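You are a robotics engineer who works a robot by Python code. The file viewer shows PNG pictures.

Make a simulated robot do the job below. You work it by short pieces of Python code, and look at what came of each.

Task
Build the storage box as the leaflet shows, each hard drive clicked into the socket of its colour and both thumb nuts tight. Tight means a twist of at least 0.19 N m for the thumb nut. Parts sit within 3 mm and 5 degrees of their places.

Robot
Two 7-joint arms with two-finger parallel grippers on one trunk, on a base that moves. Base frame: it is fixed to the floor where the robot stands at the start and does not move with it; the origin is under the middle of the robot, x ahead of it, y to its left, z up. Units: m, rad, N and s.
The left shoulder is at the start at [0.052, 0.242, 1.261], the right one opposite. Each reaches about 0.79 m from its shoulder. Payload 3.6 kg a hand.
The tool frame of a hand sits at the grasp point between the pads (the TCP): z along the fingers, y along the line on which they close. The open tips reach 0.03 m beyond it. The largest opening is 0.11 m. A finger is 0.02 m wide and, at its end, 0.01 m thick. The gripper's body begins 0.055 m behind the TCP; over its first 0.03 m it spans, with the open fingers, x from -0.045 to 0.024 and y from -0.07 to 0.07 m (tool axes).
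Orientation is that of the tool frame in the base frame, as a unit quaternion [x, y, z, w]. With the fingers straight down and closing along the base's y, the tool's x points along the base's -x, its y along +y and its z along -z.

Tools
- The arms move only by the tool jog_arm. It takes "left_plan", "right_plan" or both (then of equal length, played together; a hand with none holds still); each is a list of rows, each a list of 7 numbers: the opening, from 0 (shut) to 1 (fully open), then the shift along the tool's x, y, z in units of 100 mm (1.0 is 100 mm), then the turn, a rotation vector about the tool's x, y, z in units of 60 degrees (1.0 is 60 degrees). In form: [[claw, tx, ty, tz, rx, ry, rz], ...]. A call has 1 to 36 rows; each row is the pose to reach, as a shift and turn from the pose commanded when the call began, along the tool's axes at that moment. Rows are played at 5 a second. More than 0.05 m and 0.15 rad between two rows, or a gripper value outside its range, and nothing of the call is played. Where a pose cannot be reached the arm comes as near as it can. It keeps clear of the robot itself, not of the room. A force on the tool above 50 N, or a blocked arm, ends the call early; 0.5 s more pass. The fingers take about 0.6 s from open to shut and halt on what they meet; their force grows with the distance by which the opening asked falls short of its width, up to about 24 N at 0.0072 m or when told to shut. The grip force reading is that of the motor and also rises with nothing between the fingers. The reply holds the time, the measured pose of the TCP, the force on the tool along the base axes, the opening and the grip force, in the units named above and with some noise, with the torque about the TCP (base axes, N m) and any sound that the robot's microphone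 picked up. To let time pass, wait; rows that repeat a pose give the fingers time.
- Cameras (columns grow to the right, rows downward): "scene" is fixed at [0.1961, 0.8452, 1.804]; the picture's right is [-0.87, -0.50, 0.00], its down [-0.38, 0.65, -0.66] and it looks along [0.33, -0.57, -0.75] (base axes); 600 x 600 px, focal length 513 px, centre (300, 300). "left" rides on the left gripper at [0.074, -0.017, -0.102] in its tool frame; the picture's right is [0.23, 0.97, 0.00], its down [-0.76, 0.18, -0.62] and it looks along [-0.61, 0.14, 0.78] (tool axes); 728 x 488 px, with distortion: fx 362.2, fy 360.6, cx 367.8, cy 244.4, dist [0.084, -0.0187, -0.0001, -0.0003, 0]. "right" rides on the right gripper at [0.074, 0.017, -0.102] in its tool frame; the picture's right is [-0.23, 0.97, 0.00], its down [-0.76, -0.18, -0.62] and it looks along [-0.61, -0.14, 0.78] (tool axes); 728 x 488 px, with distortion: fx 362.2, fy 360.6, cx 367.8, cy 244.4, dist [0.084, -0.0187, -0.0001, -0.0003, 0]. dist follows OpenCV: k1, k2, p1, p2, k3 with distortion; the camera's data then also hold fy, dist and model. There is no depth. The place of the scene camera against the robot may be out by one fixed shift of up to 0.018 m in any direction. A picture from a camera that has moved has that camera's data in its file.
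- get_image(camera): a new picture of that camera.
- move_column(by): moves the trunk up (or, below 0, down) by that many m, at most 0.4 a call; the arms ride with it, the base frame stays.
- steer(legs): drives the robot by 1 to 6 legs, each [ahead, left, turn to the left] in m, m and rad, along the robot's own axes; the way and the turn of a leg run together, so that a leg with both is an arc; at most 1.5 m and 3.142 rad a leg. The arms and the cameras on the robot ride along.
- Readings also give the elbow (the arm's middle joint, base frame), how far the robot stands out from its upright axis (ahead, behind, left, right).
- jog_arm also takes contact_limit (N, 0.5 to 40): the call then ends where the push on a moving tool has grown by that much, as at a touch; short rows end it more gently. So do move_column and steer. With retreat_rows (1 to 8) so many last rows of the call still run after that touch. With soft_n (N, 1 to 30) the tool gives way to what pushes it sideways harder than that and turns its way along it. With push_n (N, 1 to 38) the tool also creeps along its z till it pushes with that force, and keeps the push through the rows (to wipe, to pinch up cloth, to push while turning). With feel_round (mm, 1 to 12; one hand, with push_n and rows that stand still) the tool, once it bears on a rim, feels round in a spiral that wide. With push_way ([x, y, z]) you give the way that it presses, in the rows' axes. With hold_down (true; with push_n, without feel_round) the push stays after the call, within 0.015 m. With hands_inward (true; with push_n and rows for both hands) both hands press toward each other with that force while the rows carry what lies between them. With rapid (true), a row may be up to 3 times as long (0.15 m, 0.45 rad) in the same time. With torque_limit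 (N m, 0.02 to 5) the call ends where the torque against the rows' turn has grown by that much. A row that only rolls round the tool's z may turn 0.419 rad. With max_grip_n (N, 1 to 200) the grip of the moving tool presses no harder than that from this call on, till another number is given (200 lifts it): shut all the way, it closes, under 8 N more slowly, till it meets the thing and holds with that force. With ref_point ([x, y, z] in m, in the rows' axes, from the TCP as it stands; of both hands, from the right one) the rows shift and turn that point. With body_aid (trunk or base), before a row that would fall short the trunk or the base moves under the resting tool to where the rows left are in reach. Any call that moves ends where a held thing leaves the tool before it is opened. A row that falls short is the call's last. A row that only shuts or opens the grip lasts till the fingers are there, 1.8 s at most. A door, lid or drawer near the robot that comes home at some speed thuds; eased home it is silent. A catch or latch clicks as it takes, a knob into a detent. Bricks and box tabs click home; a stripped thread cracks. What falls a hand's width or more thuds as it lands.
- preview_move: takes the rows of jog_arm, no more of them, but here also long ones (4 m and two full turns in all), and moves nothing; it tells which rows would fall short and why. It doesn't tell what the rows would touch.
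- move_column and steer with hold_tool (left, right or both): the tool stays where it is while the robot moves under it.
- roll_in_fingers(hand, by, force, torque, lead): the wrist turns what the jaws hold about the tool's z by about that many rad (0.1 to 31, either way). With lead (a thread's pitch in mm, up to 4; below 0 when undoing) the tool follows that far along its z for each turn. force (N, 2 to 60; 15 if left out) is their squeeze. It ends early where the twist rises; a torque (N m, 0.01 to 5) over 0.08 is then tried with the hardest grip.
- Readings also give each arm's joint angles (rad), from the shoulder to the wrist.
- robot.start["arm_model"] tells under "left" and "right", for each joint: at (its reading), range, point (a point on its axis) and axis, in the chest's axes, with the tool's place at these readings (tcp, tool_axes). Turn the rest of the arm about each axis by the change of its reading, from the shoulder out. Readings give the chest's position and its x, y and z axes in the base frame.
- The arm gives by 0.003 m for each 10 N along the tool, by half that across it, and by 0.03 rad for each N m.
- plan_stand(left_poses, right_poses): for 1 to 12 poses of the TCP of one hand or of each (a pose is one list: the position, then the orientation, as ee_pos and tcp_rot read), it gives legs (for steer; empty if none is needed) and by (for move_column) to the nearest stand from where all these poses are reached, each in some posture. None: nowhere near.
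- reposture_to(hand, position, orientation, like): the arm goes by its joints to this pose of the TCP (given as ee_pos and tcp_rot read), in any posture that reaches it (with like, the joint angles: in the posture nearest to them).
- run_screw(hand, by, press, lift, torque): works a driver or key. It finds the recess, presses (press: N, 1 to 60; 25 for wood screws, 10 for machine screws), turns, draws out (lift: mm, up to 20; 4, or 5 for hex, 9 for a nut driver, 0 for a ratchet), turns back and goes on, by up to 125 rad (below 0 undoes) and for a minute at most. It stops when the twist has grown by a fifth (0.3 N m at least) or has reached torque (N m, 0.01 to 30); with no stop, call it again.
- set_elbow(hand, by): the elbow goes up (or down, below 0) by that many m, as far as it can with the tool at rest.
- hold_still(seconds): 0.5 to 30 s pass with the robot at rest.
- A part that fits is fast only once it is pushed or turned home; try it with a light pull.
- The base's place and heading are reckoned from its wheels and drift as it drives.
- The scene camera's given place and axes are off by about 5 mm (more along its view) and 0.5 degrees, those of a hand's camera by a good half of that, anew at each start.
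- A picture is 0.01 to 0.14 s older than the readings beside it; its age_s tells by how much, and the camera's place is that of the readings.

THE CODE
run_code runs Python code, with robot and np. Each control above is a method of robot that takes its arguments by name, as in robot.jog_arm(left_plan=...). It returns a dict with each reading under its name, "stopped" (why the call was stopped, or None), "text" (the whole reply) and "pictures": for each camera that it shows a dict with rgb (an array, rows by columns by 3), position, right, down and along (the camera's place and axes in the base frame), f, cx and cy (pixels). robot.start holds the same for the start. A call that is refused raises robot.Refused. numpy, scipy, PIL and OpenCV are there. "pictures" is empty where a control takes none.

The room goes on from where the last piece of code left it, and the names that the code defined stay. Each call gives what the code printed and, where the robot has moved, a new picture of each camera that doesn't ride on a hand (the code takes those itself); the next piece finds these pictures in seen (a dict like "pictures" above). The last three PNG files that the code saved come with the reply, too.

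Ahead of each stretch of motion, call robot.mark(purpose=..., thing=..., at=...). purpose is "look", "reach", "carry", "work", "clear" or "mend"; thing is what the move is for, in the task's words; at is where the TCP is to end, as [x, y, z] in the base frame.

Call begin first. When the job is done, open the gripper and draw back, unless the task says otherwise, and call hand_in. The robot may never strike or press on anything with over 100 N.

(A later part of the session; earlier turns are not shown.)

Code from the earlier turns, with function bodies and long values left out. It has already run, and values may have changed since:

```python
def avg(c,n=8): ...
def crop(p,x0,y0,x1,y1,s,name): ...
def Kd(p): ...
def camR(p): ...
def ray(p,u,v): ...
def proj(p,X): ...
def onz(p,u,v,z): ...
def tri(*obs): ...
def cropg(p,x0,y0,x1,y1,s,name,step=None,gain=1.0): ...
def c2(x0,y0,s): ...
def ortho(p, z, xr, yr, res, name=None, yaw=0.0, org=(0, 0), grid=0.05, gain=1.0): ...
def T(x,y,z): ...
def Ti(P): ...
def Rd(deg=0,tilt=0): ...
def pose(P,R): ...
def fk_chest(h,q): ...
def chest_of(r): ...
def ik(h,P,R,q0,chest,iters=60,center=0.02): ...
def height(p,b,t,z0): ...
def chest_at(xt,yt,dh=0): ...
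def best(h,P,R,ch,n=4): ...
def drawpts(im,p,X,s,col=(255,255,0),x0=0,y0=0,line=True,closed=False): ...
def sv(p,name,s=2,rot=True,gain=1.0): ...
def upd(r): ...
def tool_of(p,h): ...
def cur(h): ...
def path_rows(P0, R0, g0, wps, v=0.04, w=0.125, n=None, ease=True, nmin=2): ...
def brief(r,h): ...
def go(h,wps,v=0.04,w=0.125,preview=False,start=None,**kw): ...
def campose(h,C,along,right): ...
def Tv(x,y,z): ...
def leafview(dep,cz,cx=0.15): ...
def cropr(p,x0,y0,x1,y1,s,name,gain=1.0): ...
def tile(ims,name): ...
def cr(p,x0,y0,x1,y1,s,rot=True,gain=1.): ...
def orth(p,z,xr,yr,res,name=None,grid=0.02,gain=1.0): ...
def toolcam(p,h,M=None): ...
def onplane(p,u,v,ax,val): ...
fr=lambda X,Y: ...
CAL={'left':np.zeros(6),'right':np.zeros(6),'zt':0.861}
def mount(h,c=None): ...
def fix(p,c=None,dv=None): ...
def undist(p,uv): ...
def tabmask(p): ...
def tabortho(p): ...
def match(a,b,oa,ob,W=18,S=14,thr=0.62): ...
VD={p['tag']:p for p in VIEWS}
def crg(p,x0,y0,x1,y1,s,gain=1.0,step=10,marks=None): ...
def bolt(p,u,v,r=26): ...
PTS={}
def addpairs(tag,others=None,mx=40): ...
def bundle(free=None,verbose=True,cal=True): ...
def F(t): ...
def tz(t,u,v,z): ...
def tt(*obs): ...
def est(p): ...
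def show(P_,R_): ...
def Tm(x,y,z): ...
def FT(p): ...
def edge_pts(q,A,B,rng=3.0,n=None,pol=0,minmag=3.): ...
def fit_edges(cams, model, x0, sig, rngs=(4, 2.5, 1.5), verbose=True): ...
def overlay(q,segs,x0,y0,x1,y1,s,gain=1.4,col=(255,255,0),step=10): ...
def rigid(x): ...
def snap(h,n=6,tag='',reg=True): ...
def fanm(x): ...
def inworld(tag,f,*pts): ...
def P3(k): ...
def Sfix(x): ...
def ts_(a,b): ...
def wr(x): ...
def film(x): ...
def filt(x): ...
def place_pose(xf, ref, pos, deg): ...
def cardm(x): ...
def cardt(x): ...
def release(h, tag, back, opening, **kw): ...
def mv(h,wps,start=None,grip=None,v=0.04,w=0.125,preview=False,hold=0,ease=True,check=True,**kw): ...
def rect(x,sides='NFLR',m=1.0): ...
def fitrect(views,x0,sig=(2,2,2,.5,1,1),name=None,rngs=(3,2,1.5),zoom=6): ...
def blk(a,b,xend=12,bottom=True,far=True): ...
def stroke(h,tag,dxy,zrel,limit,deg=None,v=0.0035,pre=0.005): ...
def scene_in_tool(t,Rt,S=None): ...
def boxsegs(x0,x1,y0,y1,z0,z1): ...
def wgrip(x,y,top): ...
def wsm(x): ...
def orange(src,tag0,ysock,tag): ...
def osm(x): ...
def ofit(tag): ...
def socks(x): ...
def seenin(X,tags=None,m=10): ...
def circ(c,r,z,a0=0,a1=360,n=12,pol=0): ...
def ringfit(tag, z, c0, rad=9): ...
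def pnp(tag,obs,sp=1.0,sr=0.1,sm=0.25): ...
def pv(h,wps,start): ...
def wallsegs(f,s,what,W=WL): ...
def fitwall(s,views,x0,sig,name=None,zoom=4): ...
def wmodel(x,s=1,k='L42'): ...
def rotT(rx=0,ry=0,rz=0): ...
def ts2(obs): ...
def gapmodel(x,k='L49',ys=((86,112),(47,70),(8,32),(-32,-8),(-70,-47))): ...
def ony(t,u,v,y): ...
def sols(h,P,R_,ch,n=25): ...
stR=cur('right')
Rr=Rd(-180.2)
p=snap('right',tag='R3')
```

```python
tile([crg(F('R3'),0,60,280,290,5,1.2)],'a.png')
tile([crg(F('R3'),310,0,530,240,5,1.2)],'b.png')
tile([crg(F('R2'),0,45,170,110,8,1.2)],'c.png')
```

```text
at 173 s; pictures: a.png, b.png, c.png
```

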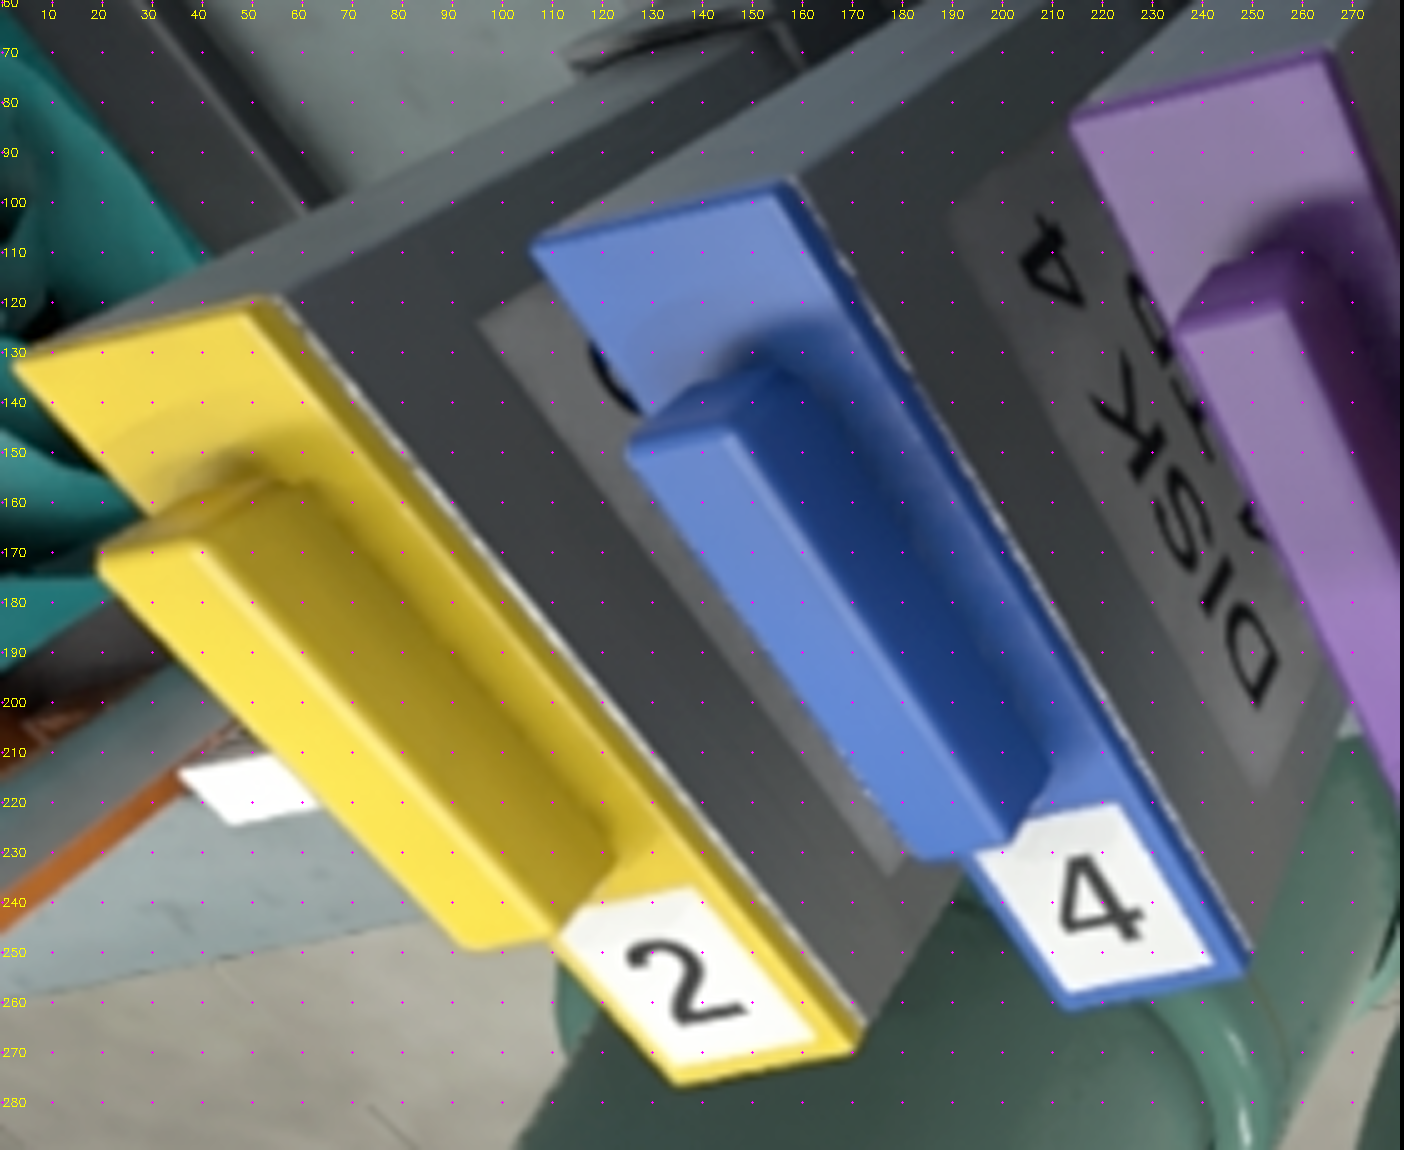

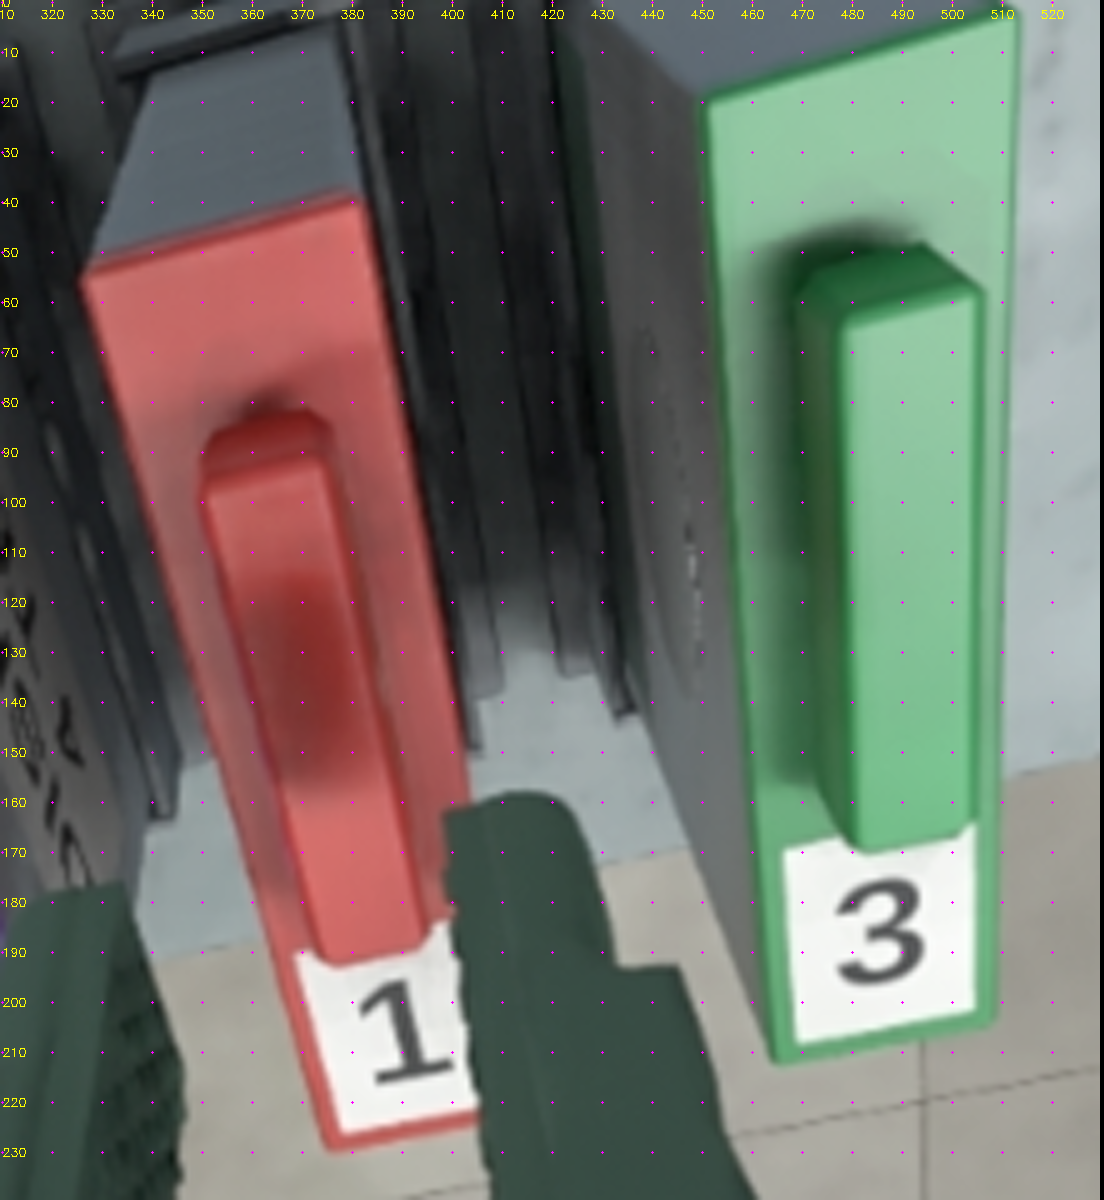

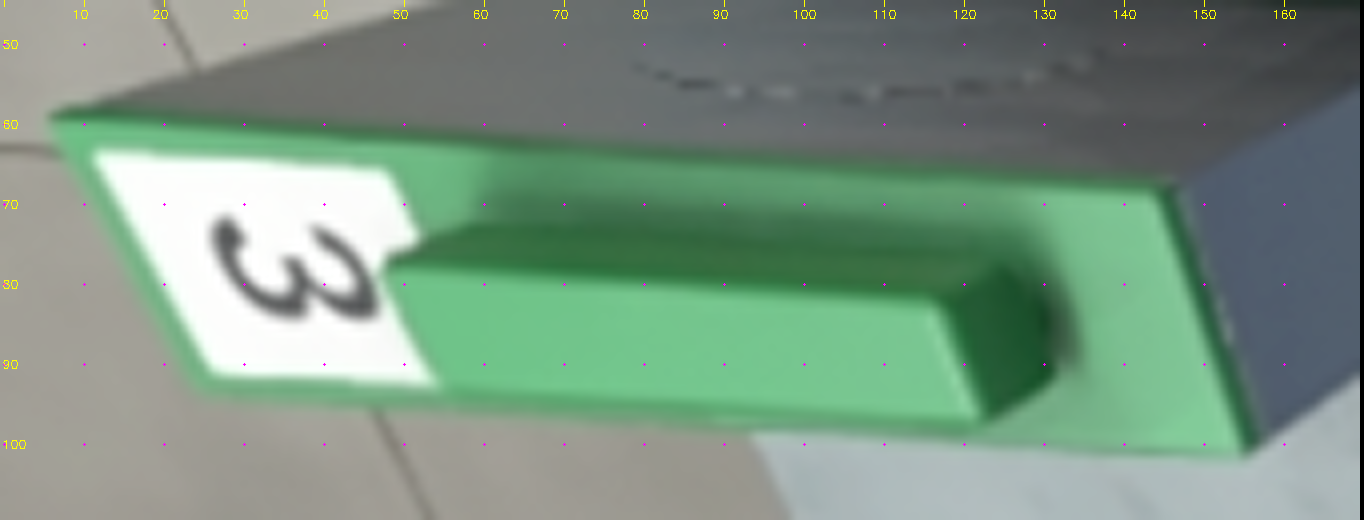

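```python
PTS['g3a']={'R2':(10.8,63.2),'R3':(468.7,208.3)}
PTS['g3b']={'R2':(25.8,91.2),'R3':(504.6,201.4)}
PTS['g3c']={'R2':(47.8,65.8),'R3':(466.1,169.3)}
PTS['gcap1']={'R2':(143.7,68.6),'R3':(451.5,20.3)}
PTS['gcap2']={'R2':(154.7,101.7),'R3':(512,4)}
PTS['b4a']={'R0':(115.8,271.8),'R3':(242.6,252.3)}
PTS['b4b']={'R0':(141.2,272.2),'R3':(213.3,258.4)}
PTS['b4c']={'R0':(127.5,293.5),'R3':(223,220.2)}
PTS['ycap1']={'R1':(76,272),'R3':(2,133),'L49':(308,266)}
PTS['ycap2']={'R1':(49.5,278.3),'R3':(47.5,122)}
import time; t0=time.time()
bundle(free=['R0','R1','R2','R3','L49'],cal=False); print(time.time()-t0)
for k in ['g3a','g3b','g3c','gcap1','gcap2','b4a','b4b','b4c','ycap1','ycap2']: print(k,tt(*[(t,*uv) for t,uv in PTS[k].items()]))
print(CAL); print(show(*est('R3')))
```

```text
R1 [-0.79  1.09 -1.21 -0.04  0.   -0.02] sd [0.11 0.14 0.1  0.02 0.02 0.01]
  R0 [-0.96 -1.43  0.03  0.42 -0.28  0.11] sd [1.   1.54 1.5  0.2  0.25 0.16]
  L49 [-1.56 -0.29 -0.07 -0.17 -0.   -0.02] sd [0.2  0.11 0.29 0.02 0.03 0.02]
  R2 [ 0.14  0.15 -0.06 -0.01 -0.01 -0.02] sd [0.57 0.51 0.63 0.07 0.06 0.07]
  R3 [ 0.82  0.13  0.17  0.02 -0.02 -0.02] sd [0.28 0.48 0.55 0.07 0.08 0.07]
{('R1', 'L3'): 1.2, ('L5', 'L49'): 1.21, ('L21', 'L49'): 1.16, 'dv': 0.81}
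1.6078879833221436
g3a (array([ -85.2, -468.9, 1005.9]), [0.0, 0.0])
g3b (array([ -84. , -488.7, 1007.8]), [0.1, 0.1])
g3c (array([ -59.8, -469.2, 1004.8]), [0.1, 0.1])
gcap1 (array([  11.1, -467.2, 1003.4]), [0.2, 0.2])
gcap2 (array([  10.4, -492.3, 1003. ]), [0.2, 0.2])
b4a (array([ -86. , -323.6, 1004. ]), [0.1, 0.1])
b4b (array([ -86. , -303.4, 1004.4]), [0.0, 0.0])
b4c (array([ -59.7, -323.7, 1004.3]), [0.0, 0.0])
ycap1 (array([  12. , -246.1, 1003.8]), [0.3, 0.1, 0.2])
ycap2 (array([  12.2, -271.2, 1004. ]), [0.0, 0.0])
{'left': array([-0.0031, -0.0046,  0.0019, -0.0074, -0.0016, -0.002 ]), 'right': array([ 0.0011, -0.0013, -0.0008, -0.0032, -0.0046,  0.0007]), 'zt': 0.8599110371376313, 'g': array([ 0.0097,  0.0301,  0.0009,  0.0233, -0.0642,  0.0457,  0.0251])}
(array([ -31.57, -421.43, 1084.48]), array([179.67,   0.04,   0.16]))
at 173 s; pictures: none, as the robot has not moved
```

```python
DM=dict(a=50.5,b=12.6,h0=-14.5,h1=35.5,hb=5.4,hh=15.0,l0=-47.2,l1=-21.0,lb=10.1,B=13.0,A=50.8)
def dsegs(f,what,D=DM):
    a,b,h0,h1,hb,hh,l0,l1,lb=[D[k] for k in ('a','b','h0','h1','hb','hh','l0','l1','lb')]
    E={'cB':(f(a,-b+2,0),f(a,b-2,0)),'cF':(f(-a,-b+2,0),f(-a,b-2,0)),'cL':(f(-a+2,b,0),f(a-2,b,0)),'cR':(f(-a+2,-b,0),f(a-2,-b,0)),
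       'cLb':(f(h1,b,0),f(a-2,b,0)),'cRb':(f(15,-b,0),f(a-2,-b,0)),'cLm':(f(15,b,0),f(a-2,b,0)),
       'hB':(f(h1,-hb+1.5,hh),f(h1,hb-1.5,hh)),'hF':(f(h0,-hb+1.5,hh),f(h0,hb-1.5,hh)),'hL':(f(h0+2,hb,hh),f(h1-2,hb,hh)),'hR':(f(h0+2,-hb,hh),f(h1-2,-hb,hh)),
       'hLb':(f(22,hb,hh),f(h1-2,hb,hh)),'hRb':(f(22,-hb,hh),f(h1-2,-hb,hh)),
       'lF':(f(l0,-lb+1,0),f(l0,lb-1,0)),'lL':(f(l0+1,lb,0),f(l0+12,lb,0)),'lR':(f(l0+1,-lb,0),f(l1-1,-lb,0)),
       'vL':(f(D['A'],D['B'],-8),f(D['A'],D['B'],-70)),'vR':(f(D['A'],-D['B'],-8),f(D['A'],-D['B'],-70))}
    return [E[w_] for w_ in what.split()]
def fitdrive(tag,what,x0,sig=(2,2,.3,.5,.5,.5),show_=None,rngs=(4,2.5,1.5)):
    q=F(tag); model=lambda x:{tag:dsegs(wr(x),what)}
    x=fit_edges({tag:q},model,x0,sig,rngs)
    if show_ is not None:
        M=model(x)[tag]; uv=proj(q,np.array([s[:2] for s in M]).reshape(-1,3)); lo=np.maximum(uv.min(0)-10,0).astype(int); hi=np.minimum(uv.max(0)+10,[728,488]).astype(int)
        show_.append(overlay(q,M,lo[0],lo[1],hi[0],hi[1],3,1.2,step=50))
    return x
ims=[]; XD={}
for c,what,y in [('yellow','cB cF cLb cR hB hF hL lF lL lR',-258.6),('blue','cB cF cLb cR hB hF hL lF lL lR',-313.6),('purple','cB cLb cRb hB hF hL',-368.6),('red','cB cF cL cRb hB hF hL hR lF lL',-423.6),('green','cB cF cL cR hB hF hL hR lF lL',-479)]:
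    XD[c]=fitdrive('R3',what,[-38.8,y,1004.2,0,0,-0.2],show_=ims)
tile(ims,'a.png')
```

```text
fit [ -38.21 -259.07 1004.68   -0.21   -0.16   -0.37] sd [0.11 0.26 0.25 0.43 0.16 0.23] 
  res [(12, -0.36), (10, -0.17), (10, -0.08), (25, -1.1), (5, 0.19), (4, 0.88), (25, 0.56), (8, 0.18), None, (12, 0.01)]
fit [ -38.72 -314.03 1004.68    0.2    -0.51   -0.8 ] sd [0.11 0.18 0.24 0.36 0.15 0.15] 
  res [(14, -0.34), (10, -0.27), (10, -0.17), (25, -0.76), (5, 0.15), (4, 0.53), (24, 0.7), (8, 0.1), (5, 0.24), (11, -0.18)]
fit [ -39.45 -369.06 1004.45   -0.17   -0.13   -0.37] sd [0.17 0.18 0.25 0.42 0.32 0.24] 
  res [(3, -1.15), (10, -0.04), (24, 0.0), (5, 0.05), (4, 0.15), (20, 0.04)]
fit [ -39.23 -424.24 1004.66   -0.23   -0.62   -0.6 ] sd [0.13 0.06 0.26 0.32 0.17 0.1 ] 
  res [(16, -0.71), (10, -0.71), (25, 0.37), (25, -0.5), (5, 0.04), (4, 0.48), (17, -0.45), (25, 0.24), (9, 0.23), (4, -0.05)]
fit [ -39.88 -479.58 1004.28   -0.47   -0.69   -0.18] sd [0.14 0.08 0.26 0.28 0.17 0.1 ] 
  res [None, (12, -0.73), (24, -0.05), (25, -0.3), (6, -0.11), (5, 0.33), (25, -0.17), (25, 0.51), (10, 0.02), (5, 0.13)]
at 173 s; pictures: a.png
```

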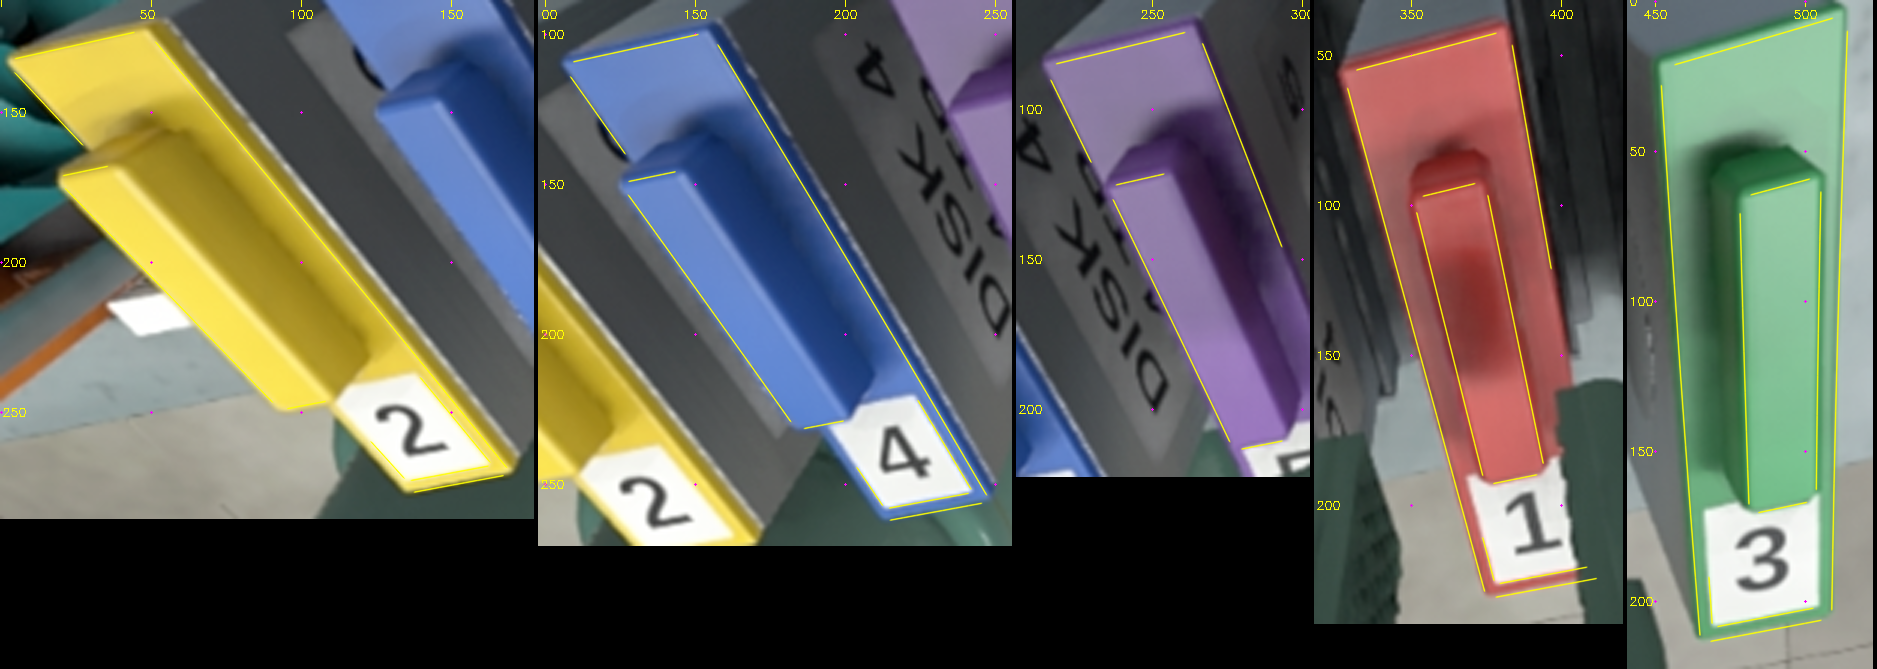

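```python
DM.update(a=50.1,b=12.4)
Rr=Rd(-180.45)
r=mv('right',[(Tm(-30.2,-424.3,1058),Rr,0.22),(Tm(-30.2,-424.3,1036.3),Rr,0.22)],start=est('R3'),v=0.014,contact_limit=6)
assert not r['stopped']
p=snap('right',tag='R4'); print(addpairs('R4')); bundle(free=['R4'],cal=False); print(show(*est('R4')))
ims=[]; x=fitdrive('R4','cB cL cRb hB hL hR',[-39.2,-424.2,1004.4,0,0,-0.45],show_=ims); tile(ims,'b.png')
sv(p,'a.png',2,rot=False,gain=1.2)
```

```text
t=175.4 right T=[ -28.0662 -422.6565 1035.8   ] ypr=[179.9   0.    0.1] F=[0.1, 0.6, 0.0] M=[0.02, -0.01, 0.04] w=0.0246 gf=0.0 q=[1.576, 1.321, -2.169, 1.962, -2.166, 1.185, 0.349] stopped=None
   >> right joints allow a turn about the tool's z of: [2.618, -3.316]
{'R2': 10, 'R3': 12}
  R4 [ 0.46 -1.15  1.52 -0.06 -0.01 -0.05] sd [0.29 0.32 0.18 0.07 0.07 0.04]
{'dv': 1.21}
(array([ -28.76, -424.14, 1036.94]), array([179.65,  -0.02,   0.17]))
fit [ -38.62 -423.81 1004.61   -0.12   -0.4    -0.6 ] sd [0.13 0.08 0.28 0.29 0.3  0.13] 
  res [(19, -0.05), (17, 0.15), (13, -0.33), (6, 0.24), (16, 0.7), (25, 0.04)]
at 175 s; pictures: scene, b.png, a.png
```

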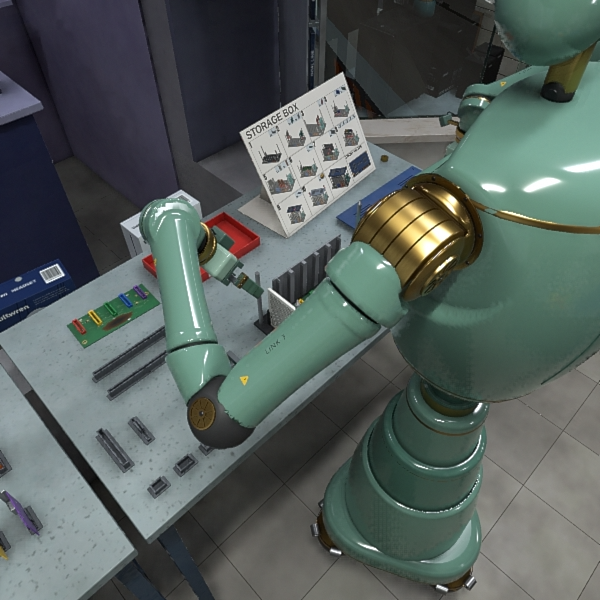

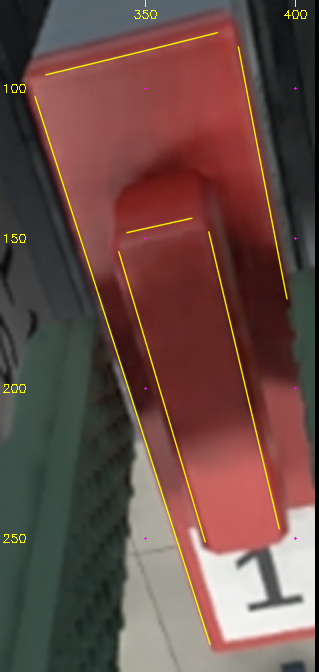

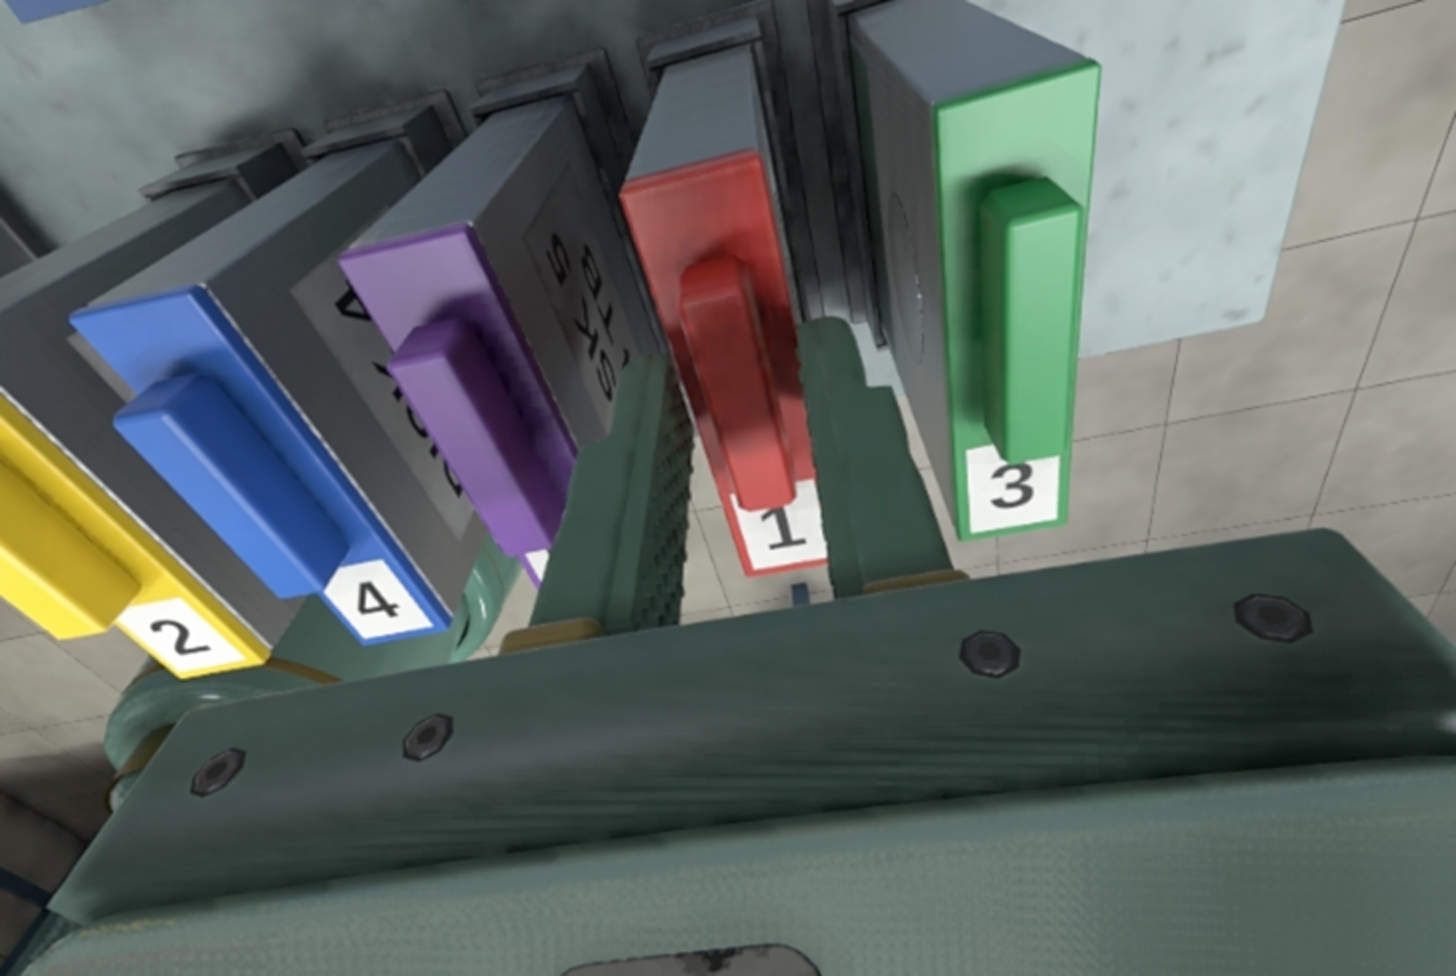

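```python
r=mv('right',[],grip=0.0)
p=snap('right',tag='R4g'); addpairs('R4g'); bundle(free=['R4g'],cal=False); print(show(*est('R4g')))
assert 0.007<r['right_width']<0.013
robot.mark(purpose='carry',thing='red hard drive',at=[float(v) for v in Tm(22,101,1052)])
Pc,Rc_=est('R4g')
r=mv('right',[(Pc+[0,0,0.045],Rc_,0)],start=(Pc,Rc_),v=0.012,contact_limit=16)
p=snap('right',tag='R5'); addpairs('R5'); bundle(free=['R5'],cal=False); print(show(*est('R5')))
tile([crg(F(t),295,0,440,300,4,1.3) for t in ('R4g','R5')],'a.png')
```

```text
t=175.9 right T=[ -27.7253 -422.7739 1035.4   ] ypr=[179.8   0.    0.1] F=[-1.2, -0.4, 0.0] M=[-0.01, -0.04, -0.03] w=0.0128 gf=23.8 q=[1.574, 1.319, -2.168, 1.958, -2.164, 1.185, 0.349] stopped=None
   >> right joints allow a turn about the tool's z of: [2.618, -3.316]
  R4g [ 0.31 -0.74  1.43 -0.04 -0.   -0.03] sd [0.27 0.31 0.12 0.07 0.07 0.03]
{'dv': 0.99}
(array([ -28.64, -424.02, 1036.48]), array([179.66,  -0.04,   0.12]))
t=178.2 right T=[ -28.6021 -424.5546 1080.5   ] ypr=[179.9   0.1   0.1] F=[1.3, -0.2, -5.8] M=[-0.05, -0.03, 0.0] w=0.0128 gf=24.0 q=[1.674, 1.395, -2.122, 2.04, -2.169, 1.354, 0.262] stopped=None
   >> right joints allow a turn about the tool's z of: [2.793, -3.316]
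  R5 [ 0.86 -0.44 -0.63 -0.05 -0.03 -0.15] sd [0.3  0.33 0.13 0.07 0.07 0.02]
{'dv': 1.06}
(array([ -28.72, -424.85, 1081.38]), array([179.65,   0.01,   0.15]))
at 178 s; pictures: scene, a.png
```

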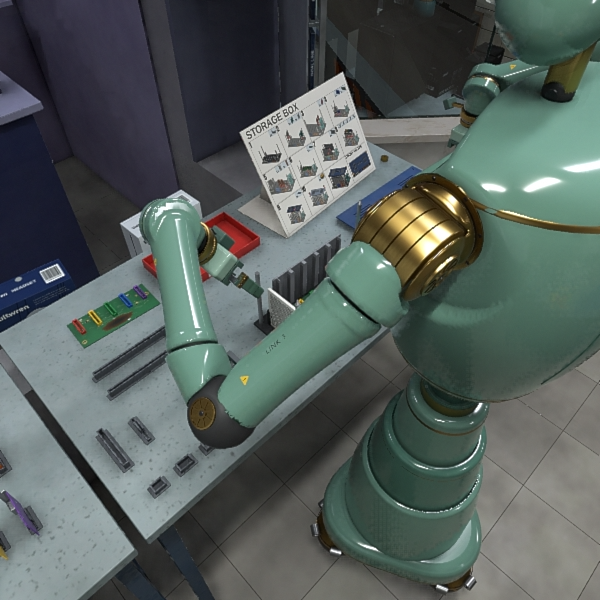

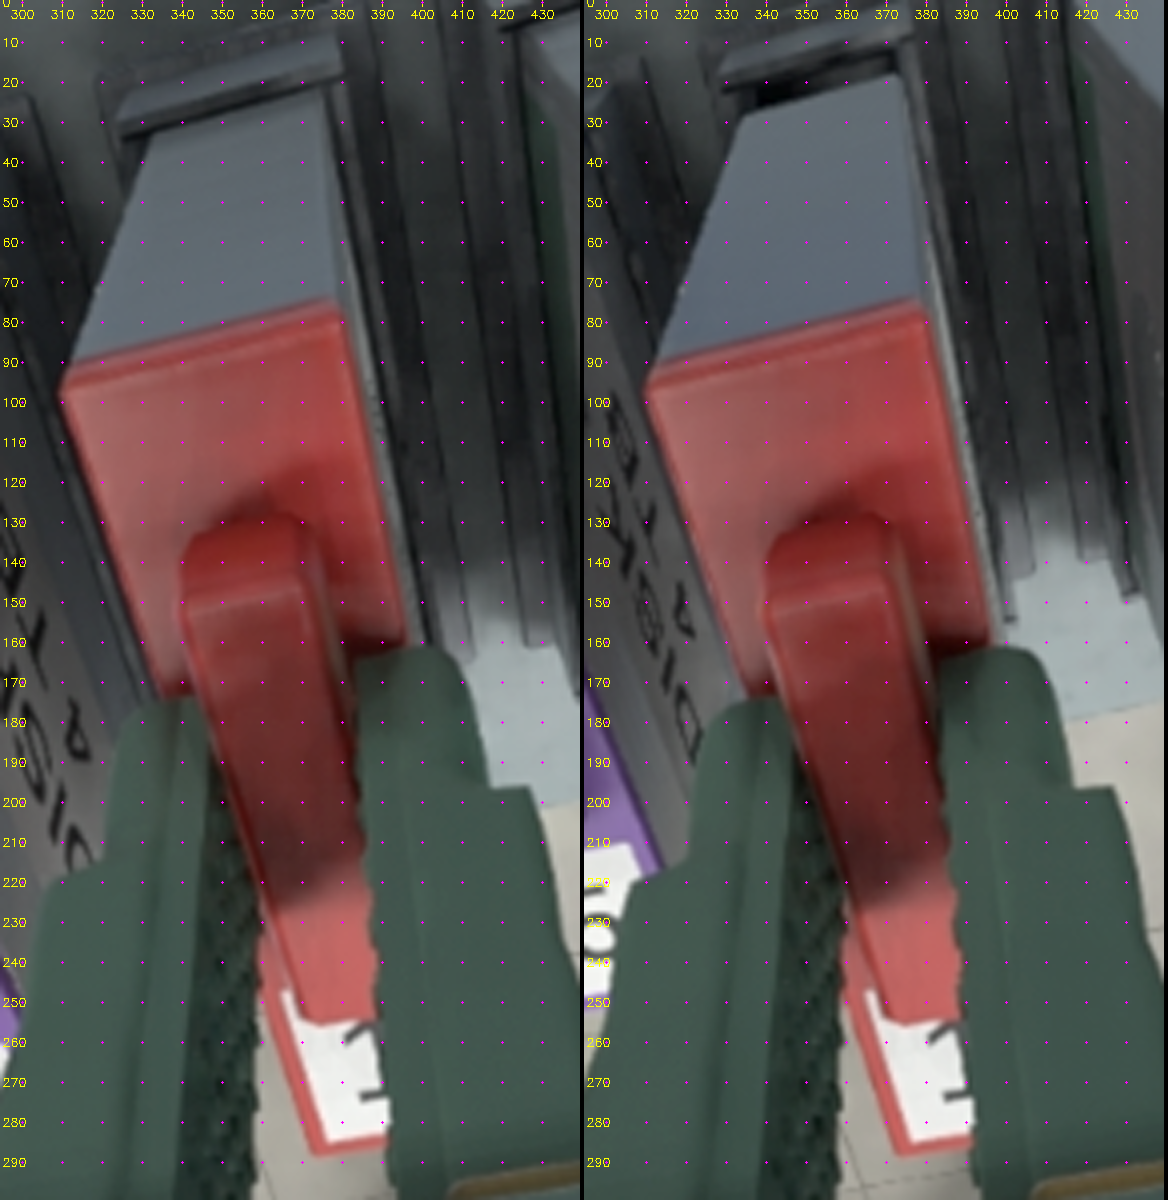

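```python
Rr=Rd(-180.0)
r=mv('right',[(Tm(-28.7,-424.5,1195),Rr,0),(Tm(-15,-375,1232),Rr,0),(Tm(8,-160,1236),Rr,0),(Tm(21,60,1222),Rr,0),(Tm(22,101,1182),Rr,0)],start=est('R5'),v=0.035)
p=snap('right',tag='R6'); print(addpairs('R6')); 
p=snap('left',tag='L50'); addpairs('L50'); bundle(free=['R6','L50'],cal=False); print(show(*est('R6')),show(*est('L50')))
sv(VD['R6'],'a.png',2,rot=False,gain=1.3); sv(VD['L50'],'b.png',2,rot=True,gain=1.3)
```

```text
t=183.5 right T=[  23.4954  101.1738 1184.    ] ypr=[179.8  -0.1  -0.6] F=[-0.2, -0.6, -6.3] M=[0.02, -0.03, 0.0] w=0.0128 gf=24.5 q=[1.642, -0.168, -1.723, 1.436, -2.014, 1.695, 1.033] stopped=None
   >> right joints allow a turn about the tool's z of: [2.269, -4.014]
{'L1': 13, 'L1b': 17, 'L0': 7, 'L6': 6, 'L7': 8, 'L8': 8, 'L9': 5, 'L10': 10, 'L11': 8, 'L15': 4, 'L16': 5, 'L24': 17, 'L25': 11, 'L28': 19, 'L29g': 11, 'L31': 26, 'L32g': 20, 'L34': 10, 'L35': 4, 'L35g': 4, 'L40': 40, 'L41': 40, 'L41g': 40, 'L45': 40, 'L46': 17, 'L46g': 17}
  R6 [-0.7   1.16 -0.98 -0.08 -0.01 -0.13] sd [0.27 0.13 0.26 0.03 0.04 0.02]
  L50 [ 0.36 -0.27 -0.29  0.1  -0.01  0.12] sd [0.19 0.11 0.26 0.02 0.03 0.02]
{('L5', 'L50'): 1.19, ('L21', 'L50'): 1.11, ('R2', 'L50'): 1.36, 'dv': 1.08}
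(array([  21.73,  102.24, 1184.55]), array([179.73,  -0.13,  -0.37])) (array([  33.75,  254.85, 1138.54]), array([-89.69, -30.11,  -0.24]))
at 184 s; pictures: scene, a.png, b.png
```

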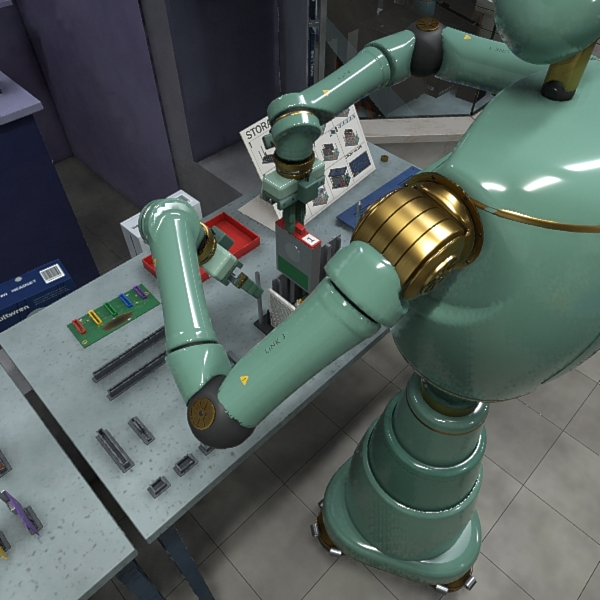

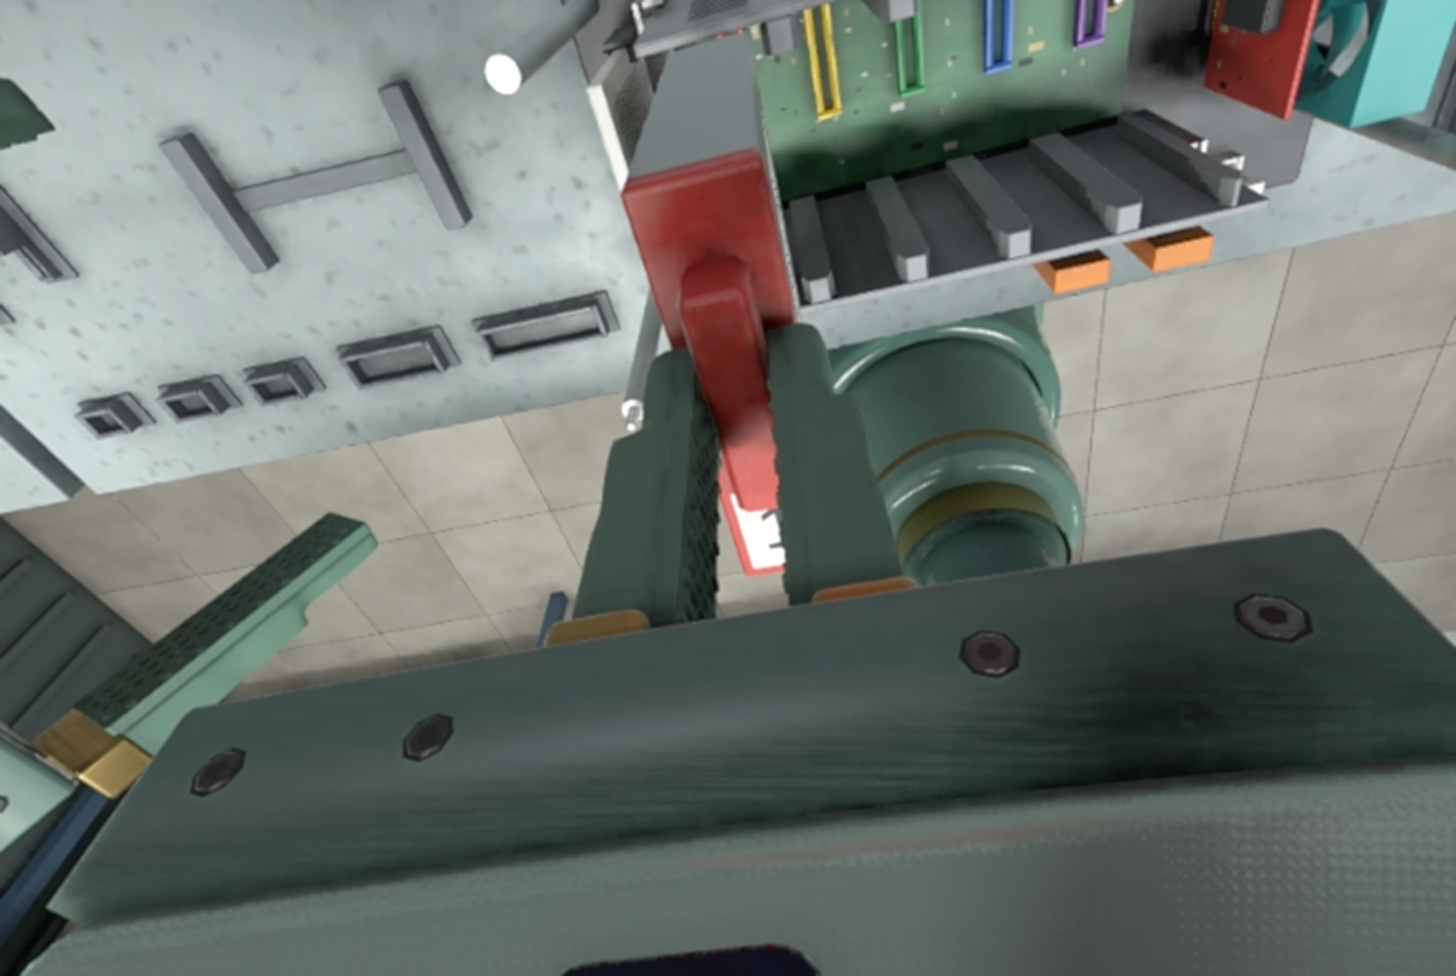

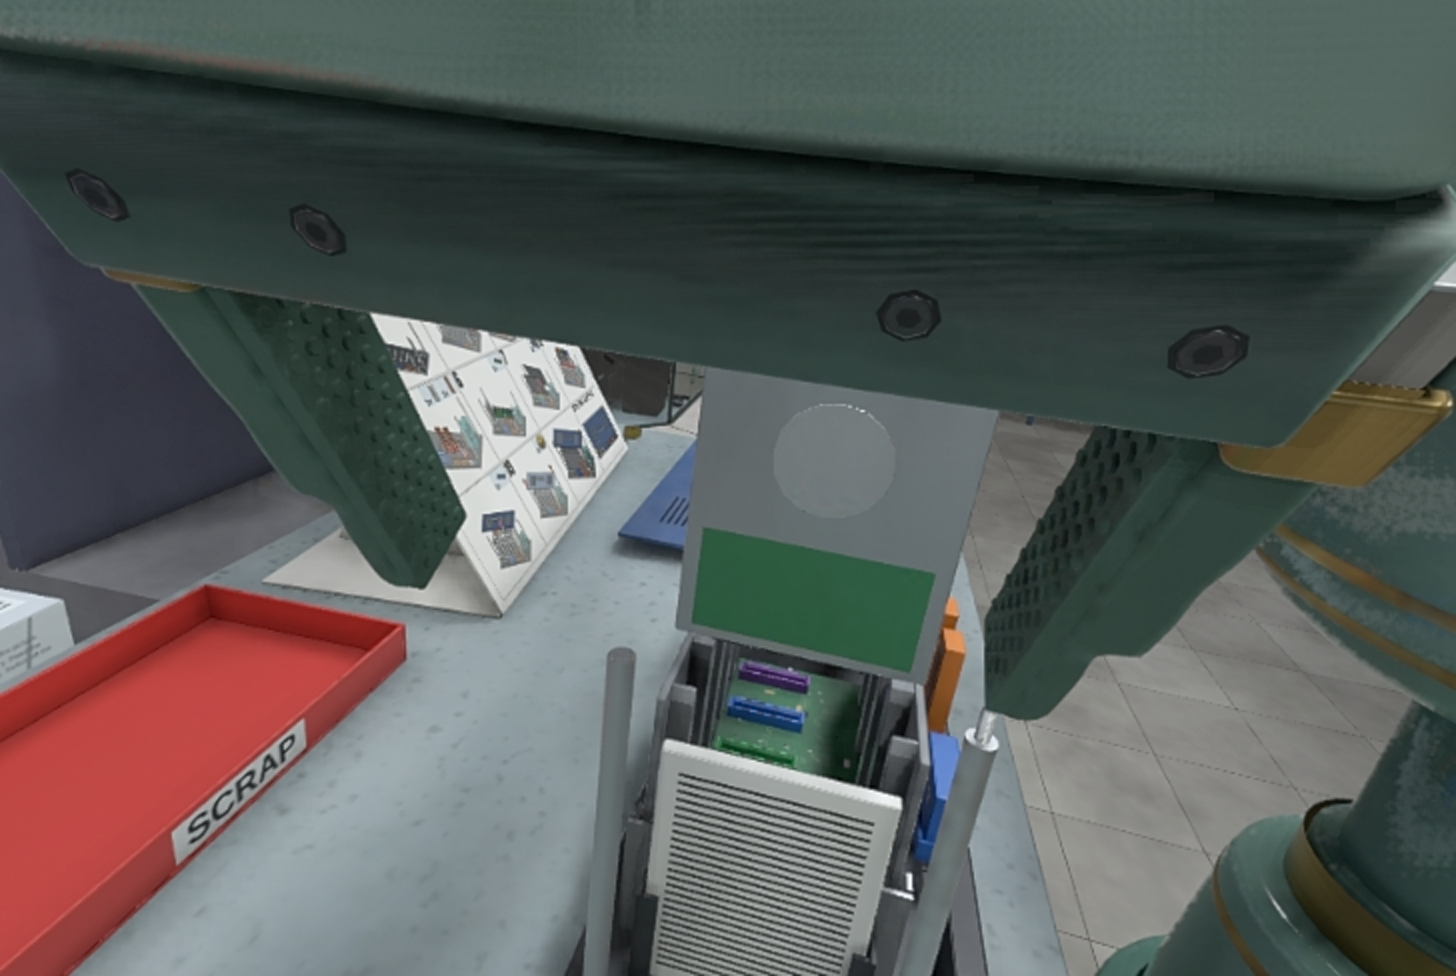

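```python
tile([crg(F('L50'),250,90,410,200,9,1.5)],'a.png')
tile([crg(F('R6'),295,0,470,160,7,1.3)],'b.png')
```

```text
at 184 s; pictures: a.png, b.png
```

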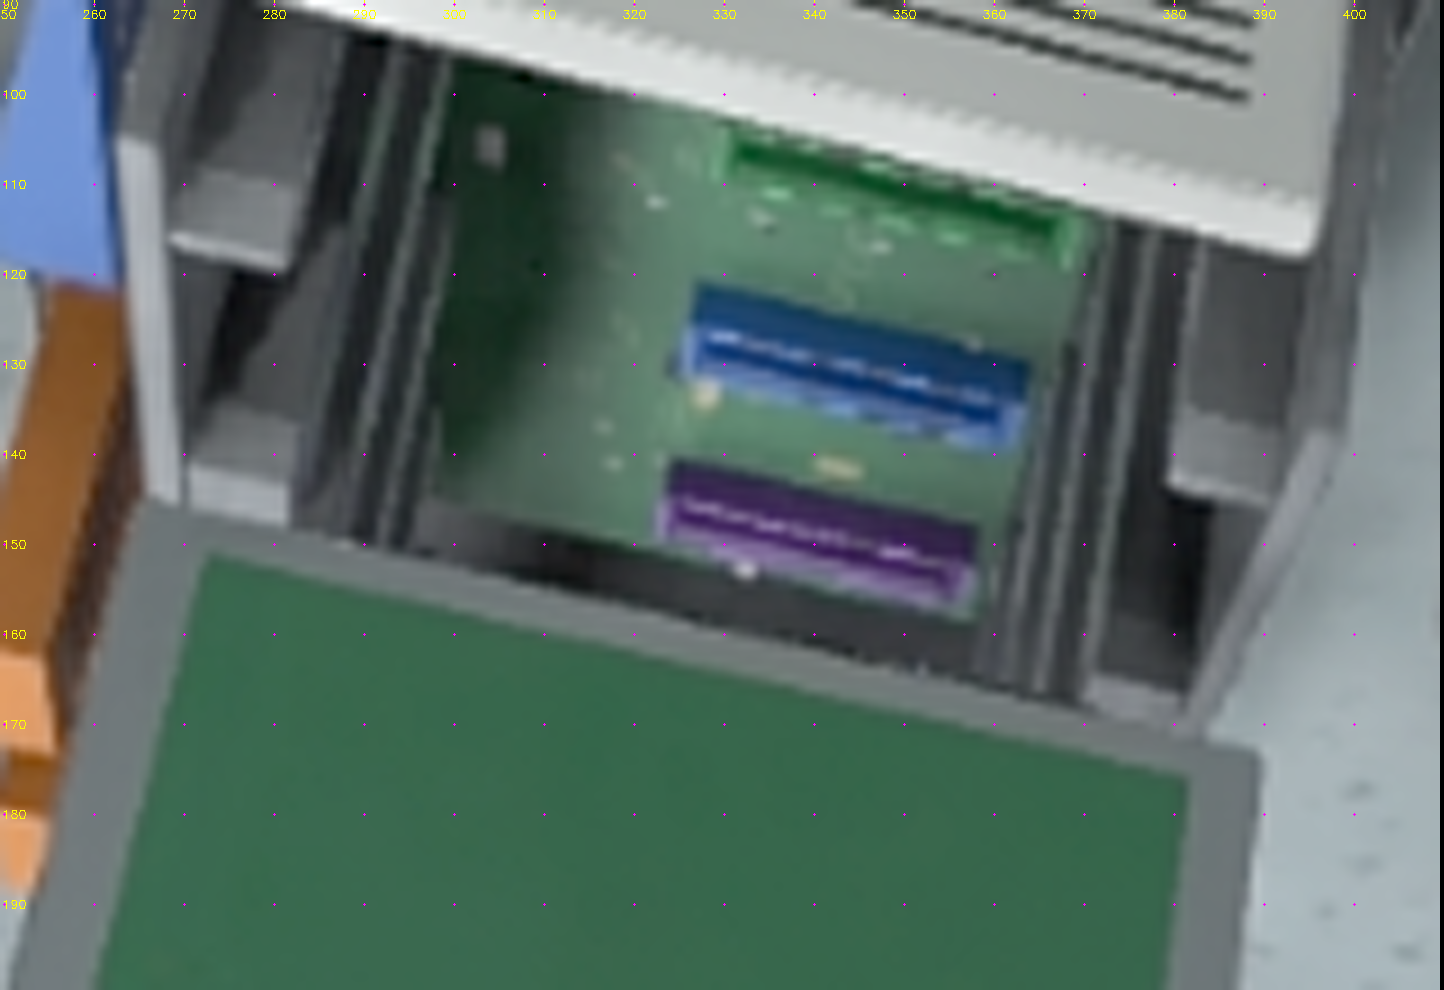

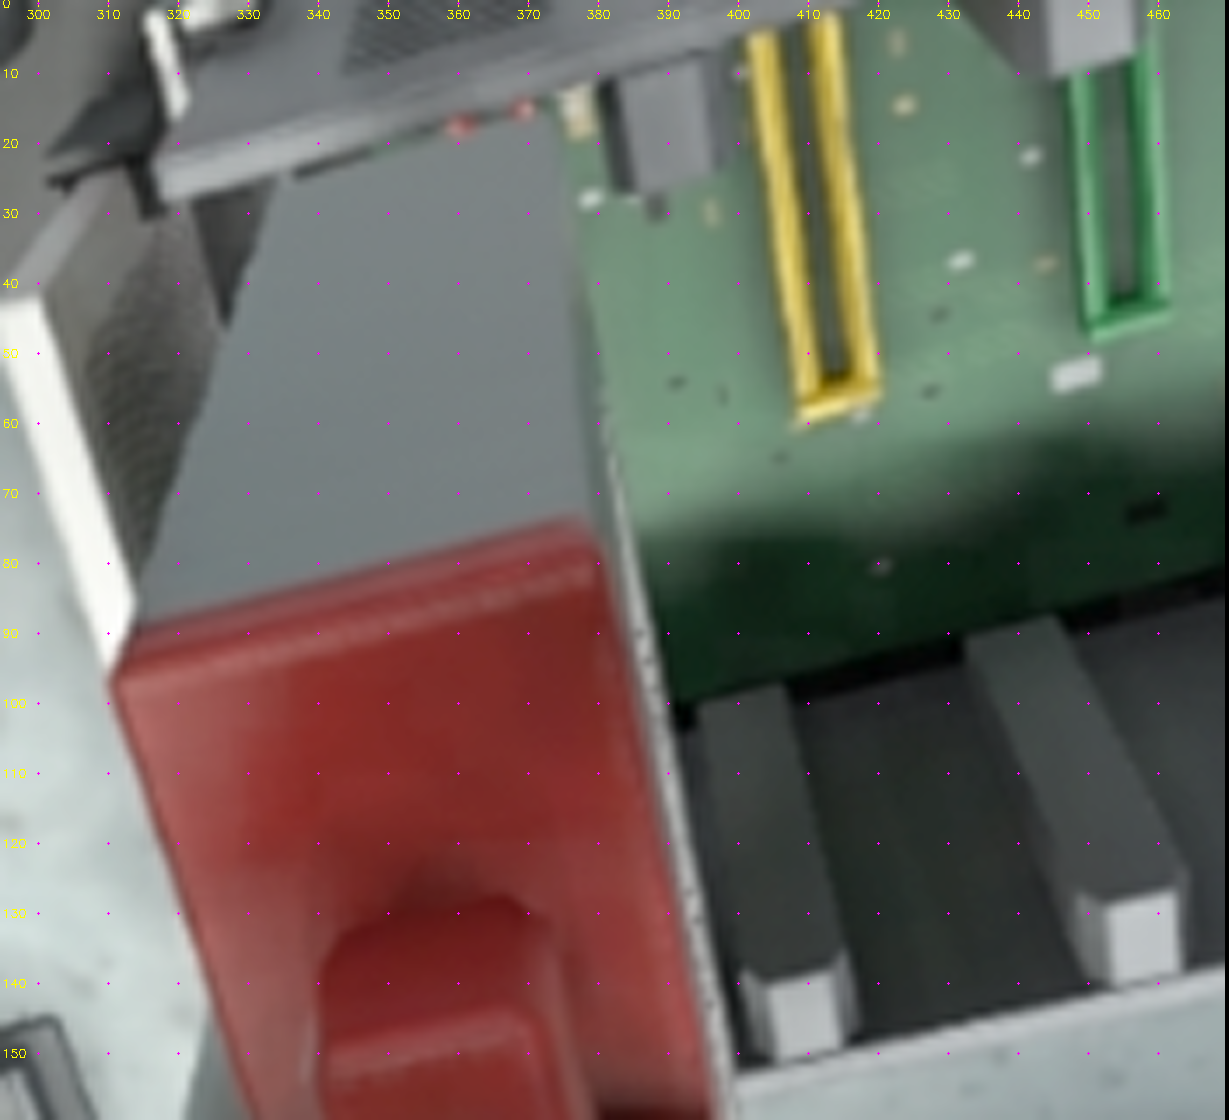

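```python
tile([crg(F('R6'),235,20,275,55,10,1.0,5),crg(F('R6'),300,190,335,225,10,1.0,5),crg(F('R6'),600,70,645,110,10,1.3,5)],'a.png')
tile([crg(F('L50'),400,145,435,175,10,1.3,5),crg(F('L50'),220,100,255,140,10,1.0,5),crg(F('L49'),400,145,435,175,10,1.3,5),crg(F('L49'),220,100,255,140,10,1.0,5)],'b.png')
print(PTS['postBL'],tt(*[(t,*uv) for t,uv in PTS['postBL'].items()]))
```

```text
{'L1b': (33, 84.2), 'L2': (150.6, 87.6)} (array([  72.3,  162.9, 1038.1]), [0.1, 0.1])
at 184 s; pictures: a.png, b.png
```

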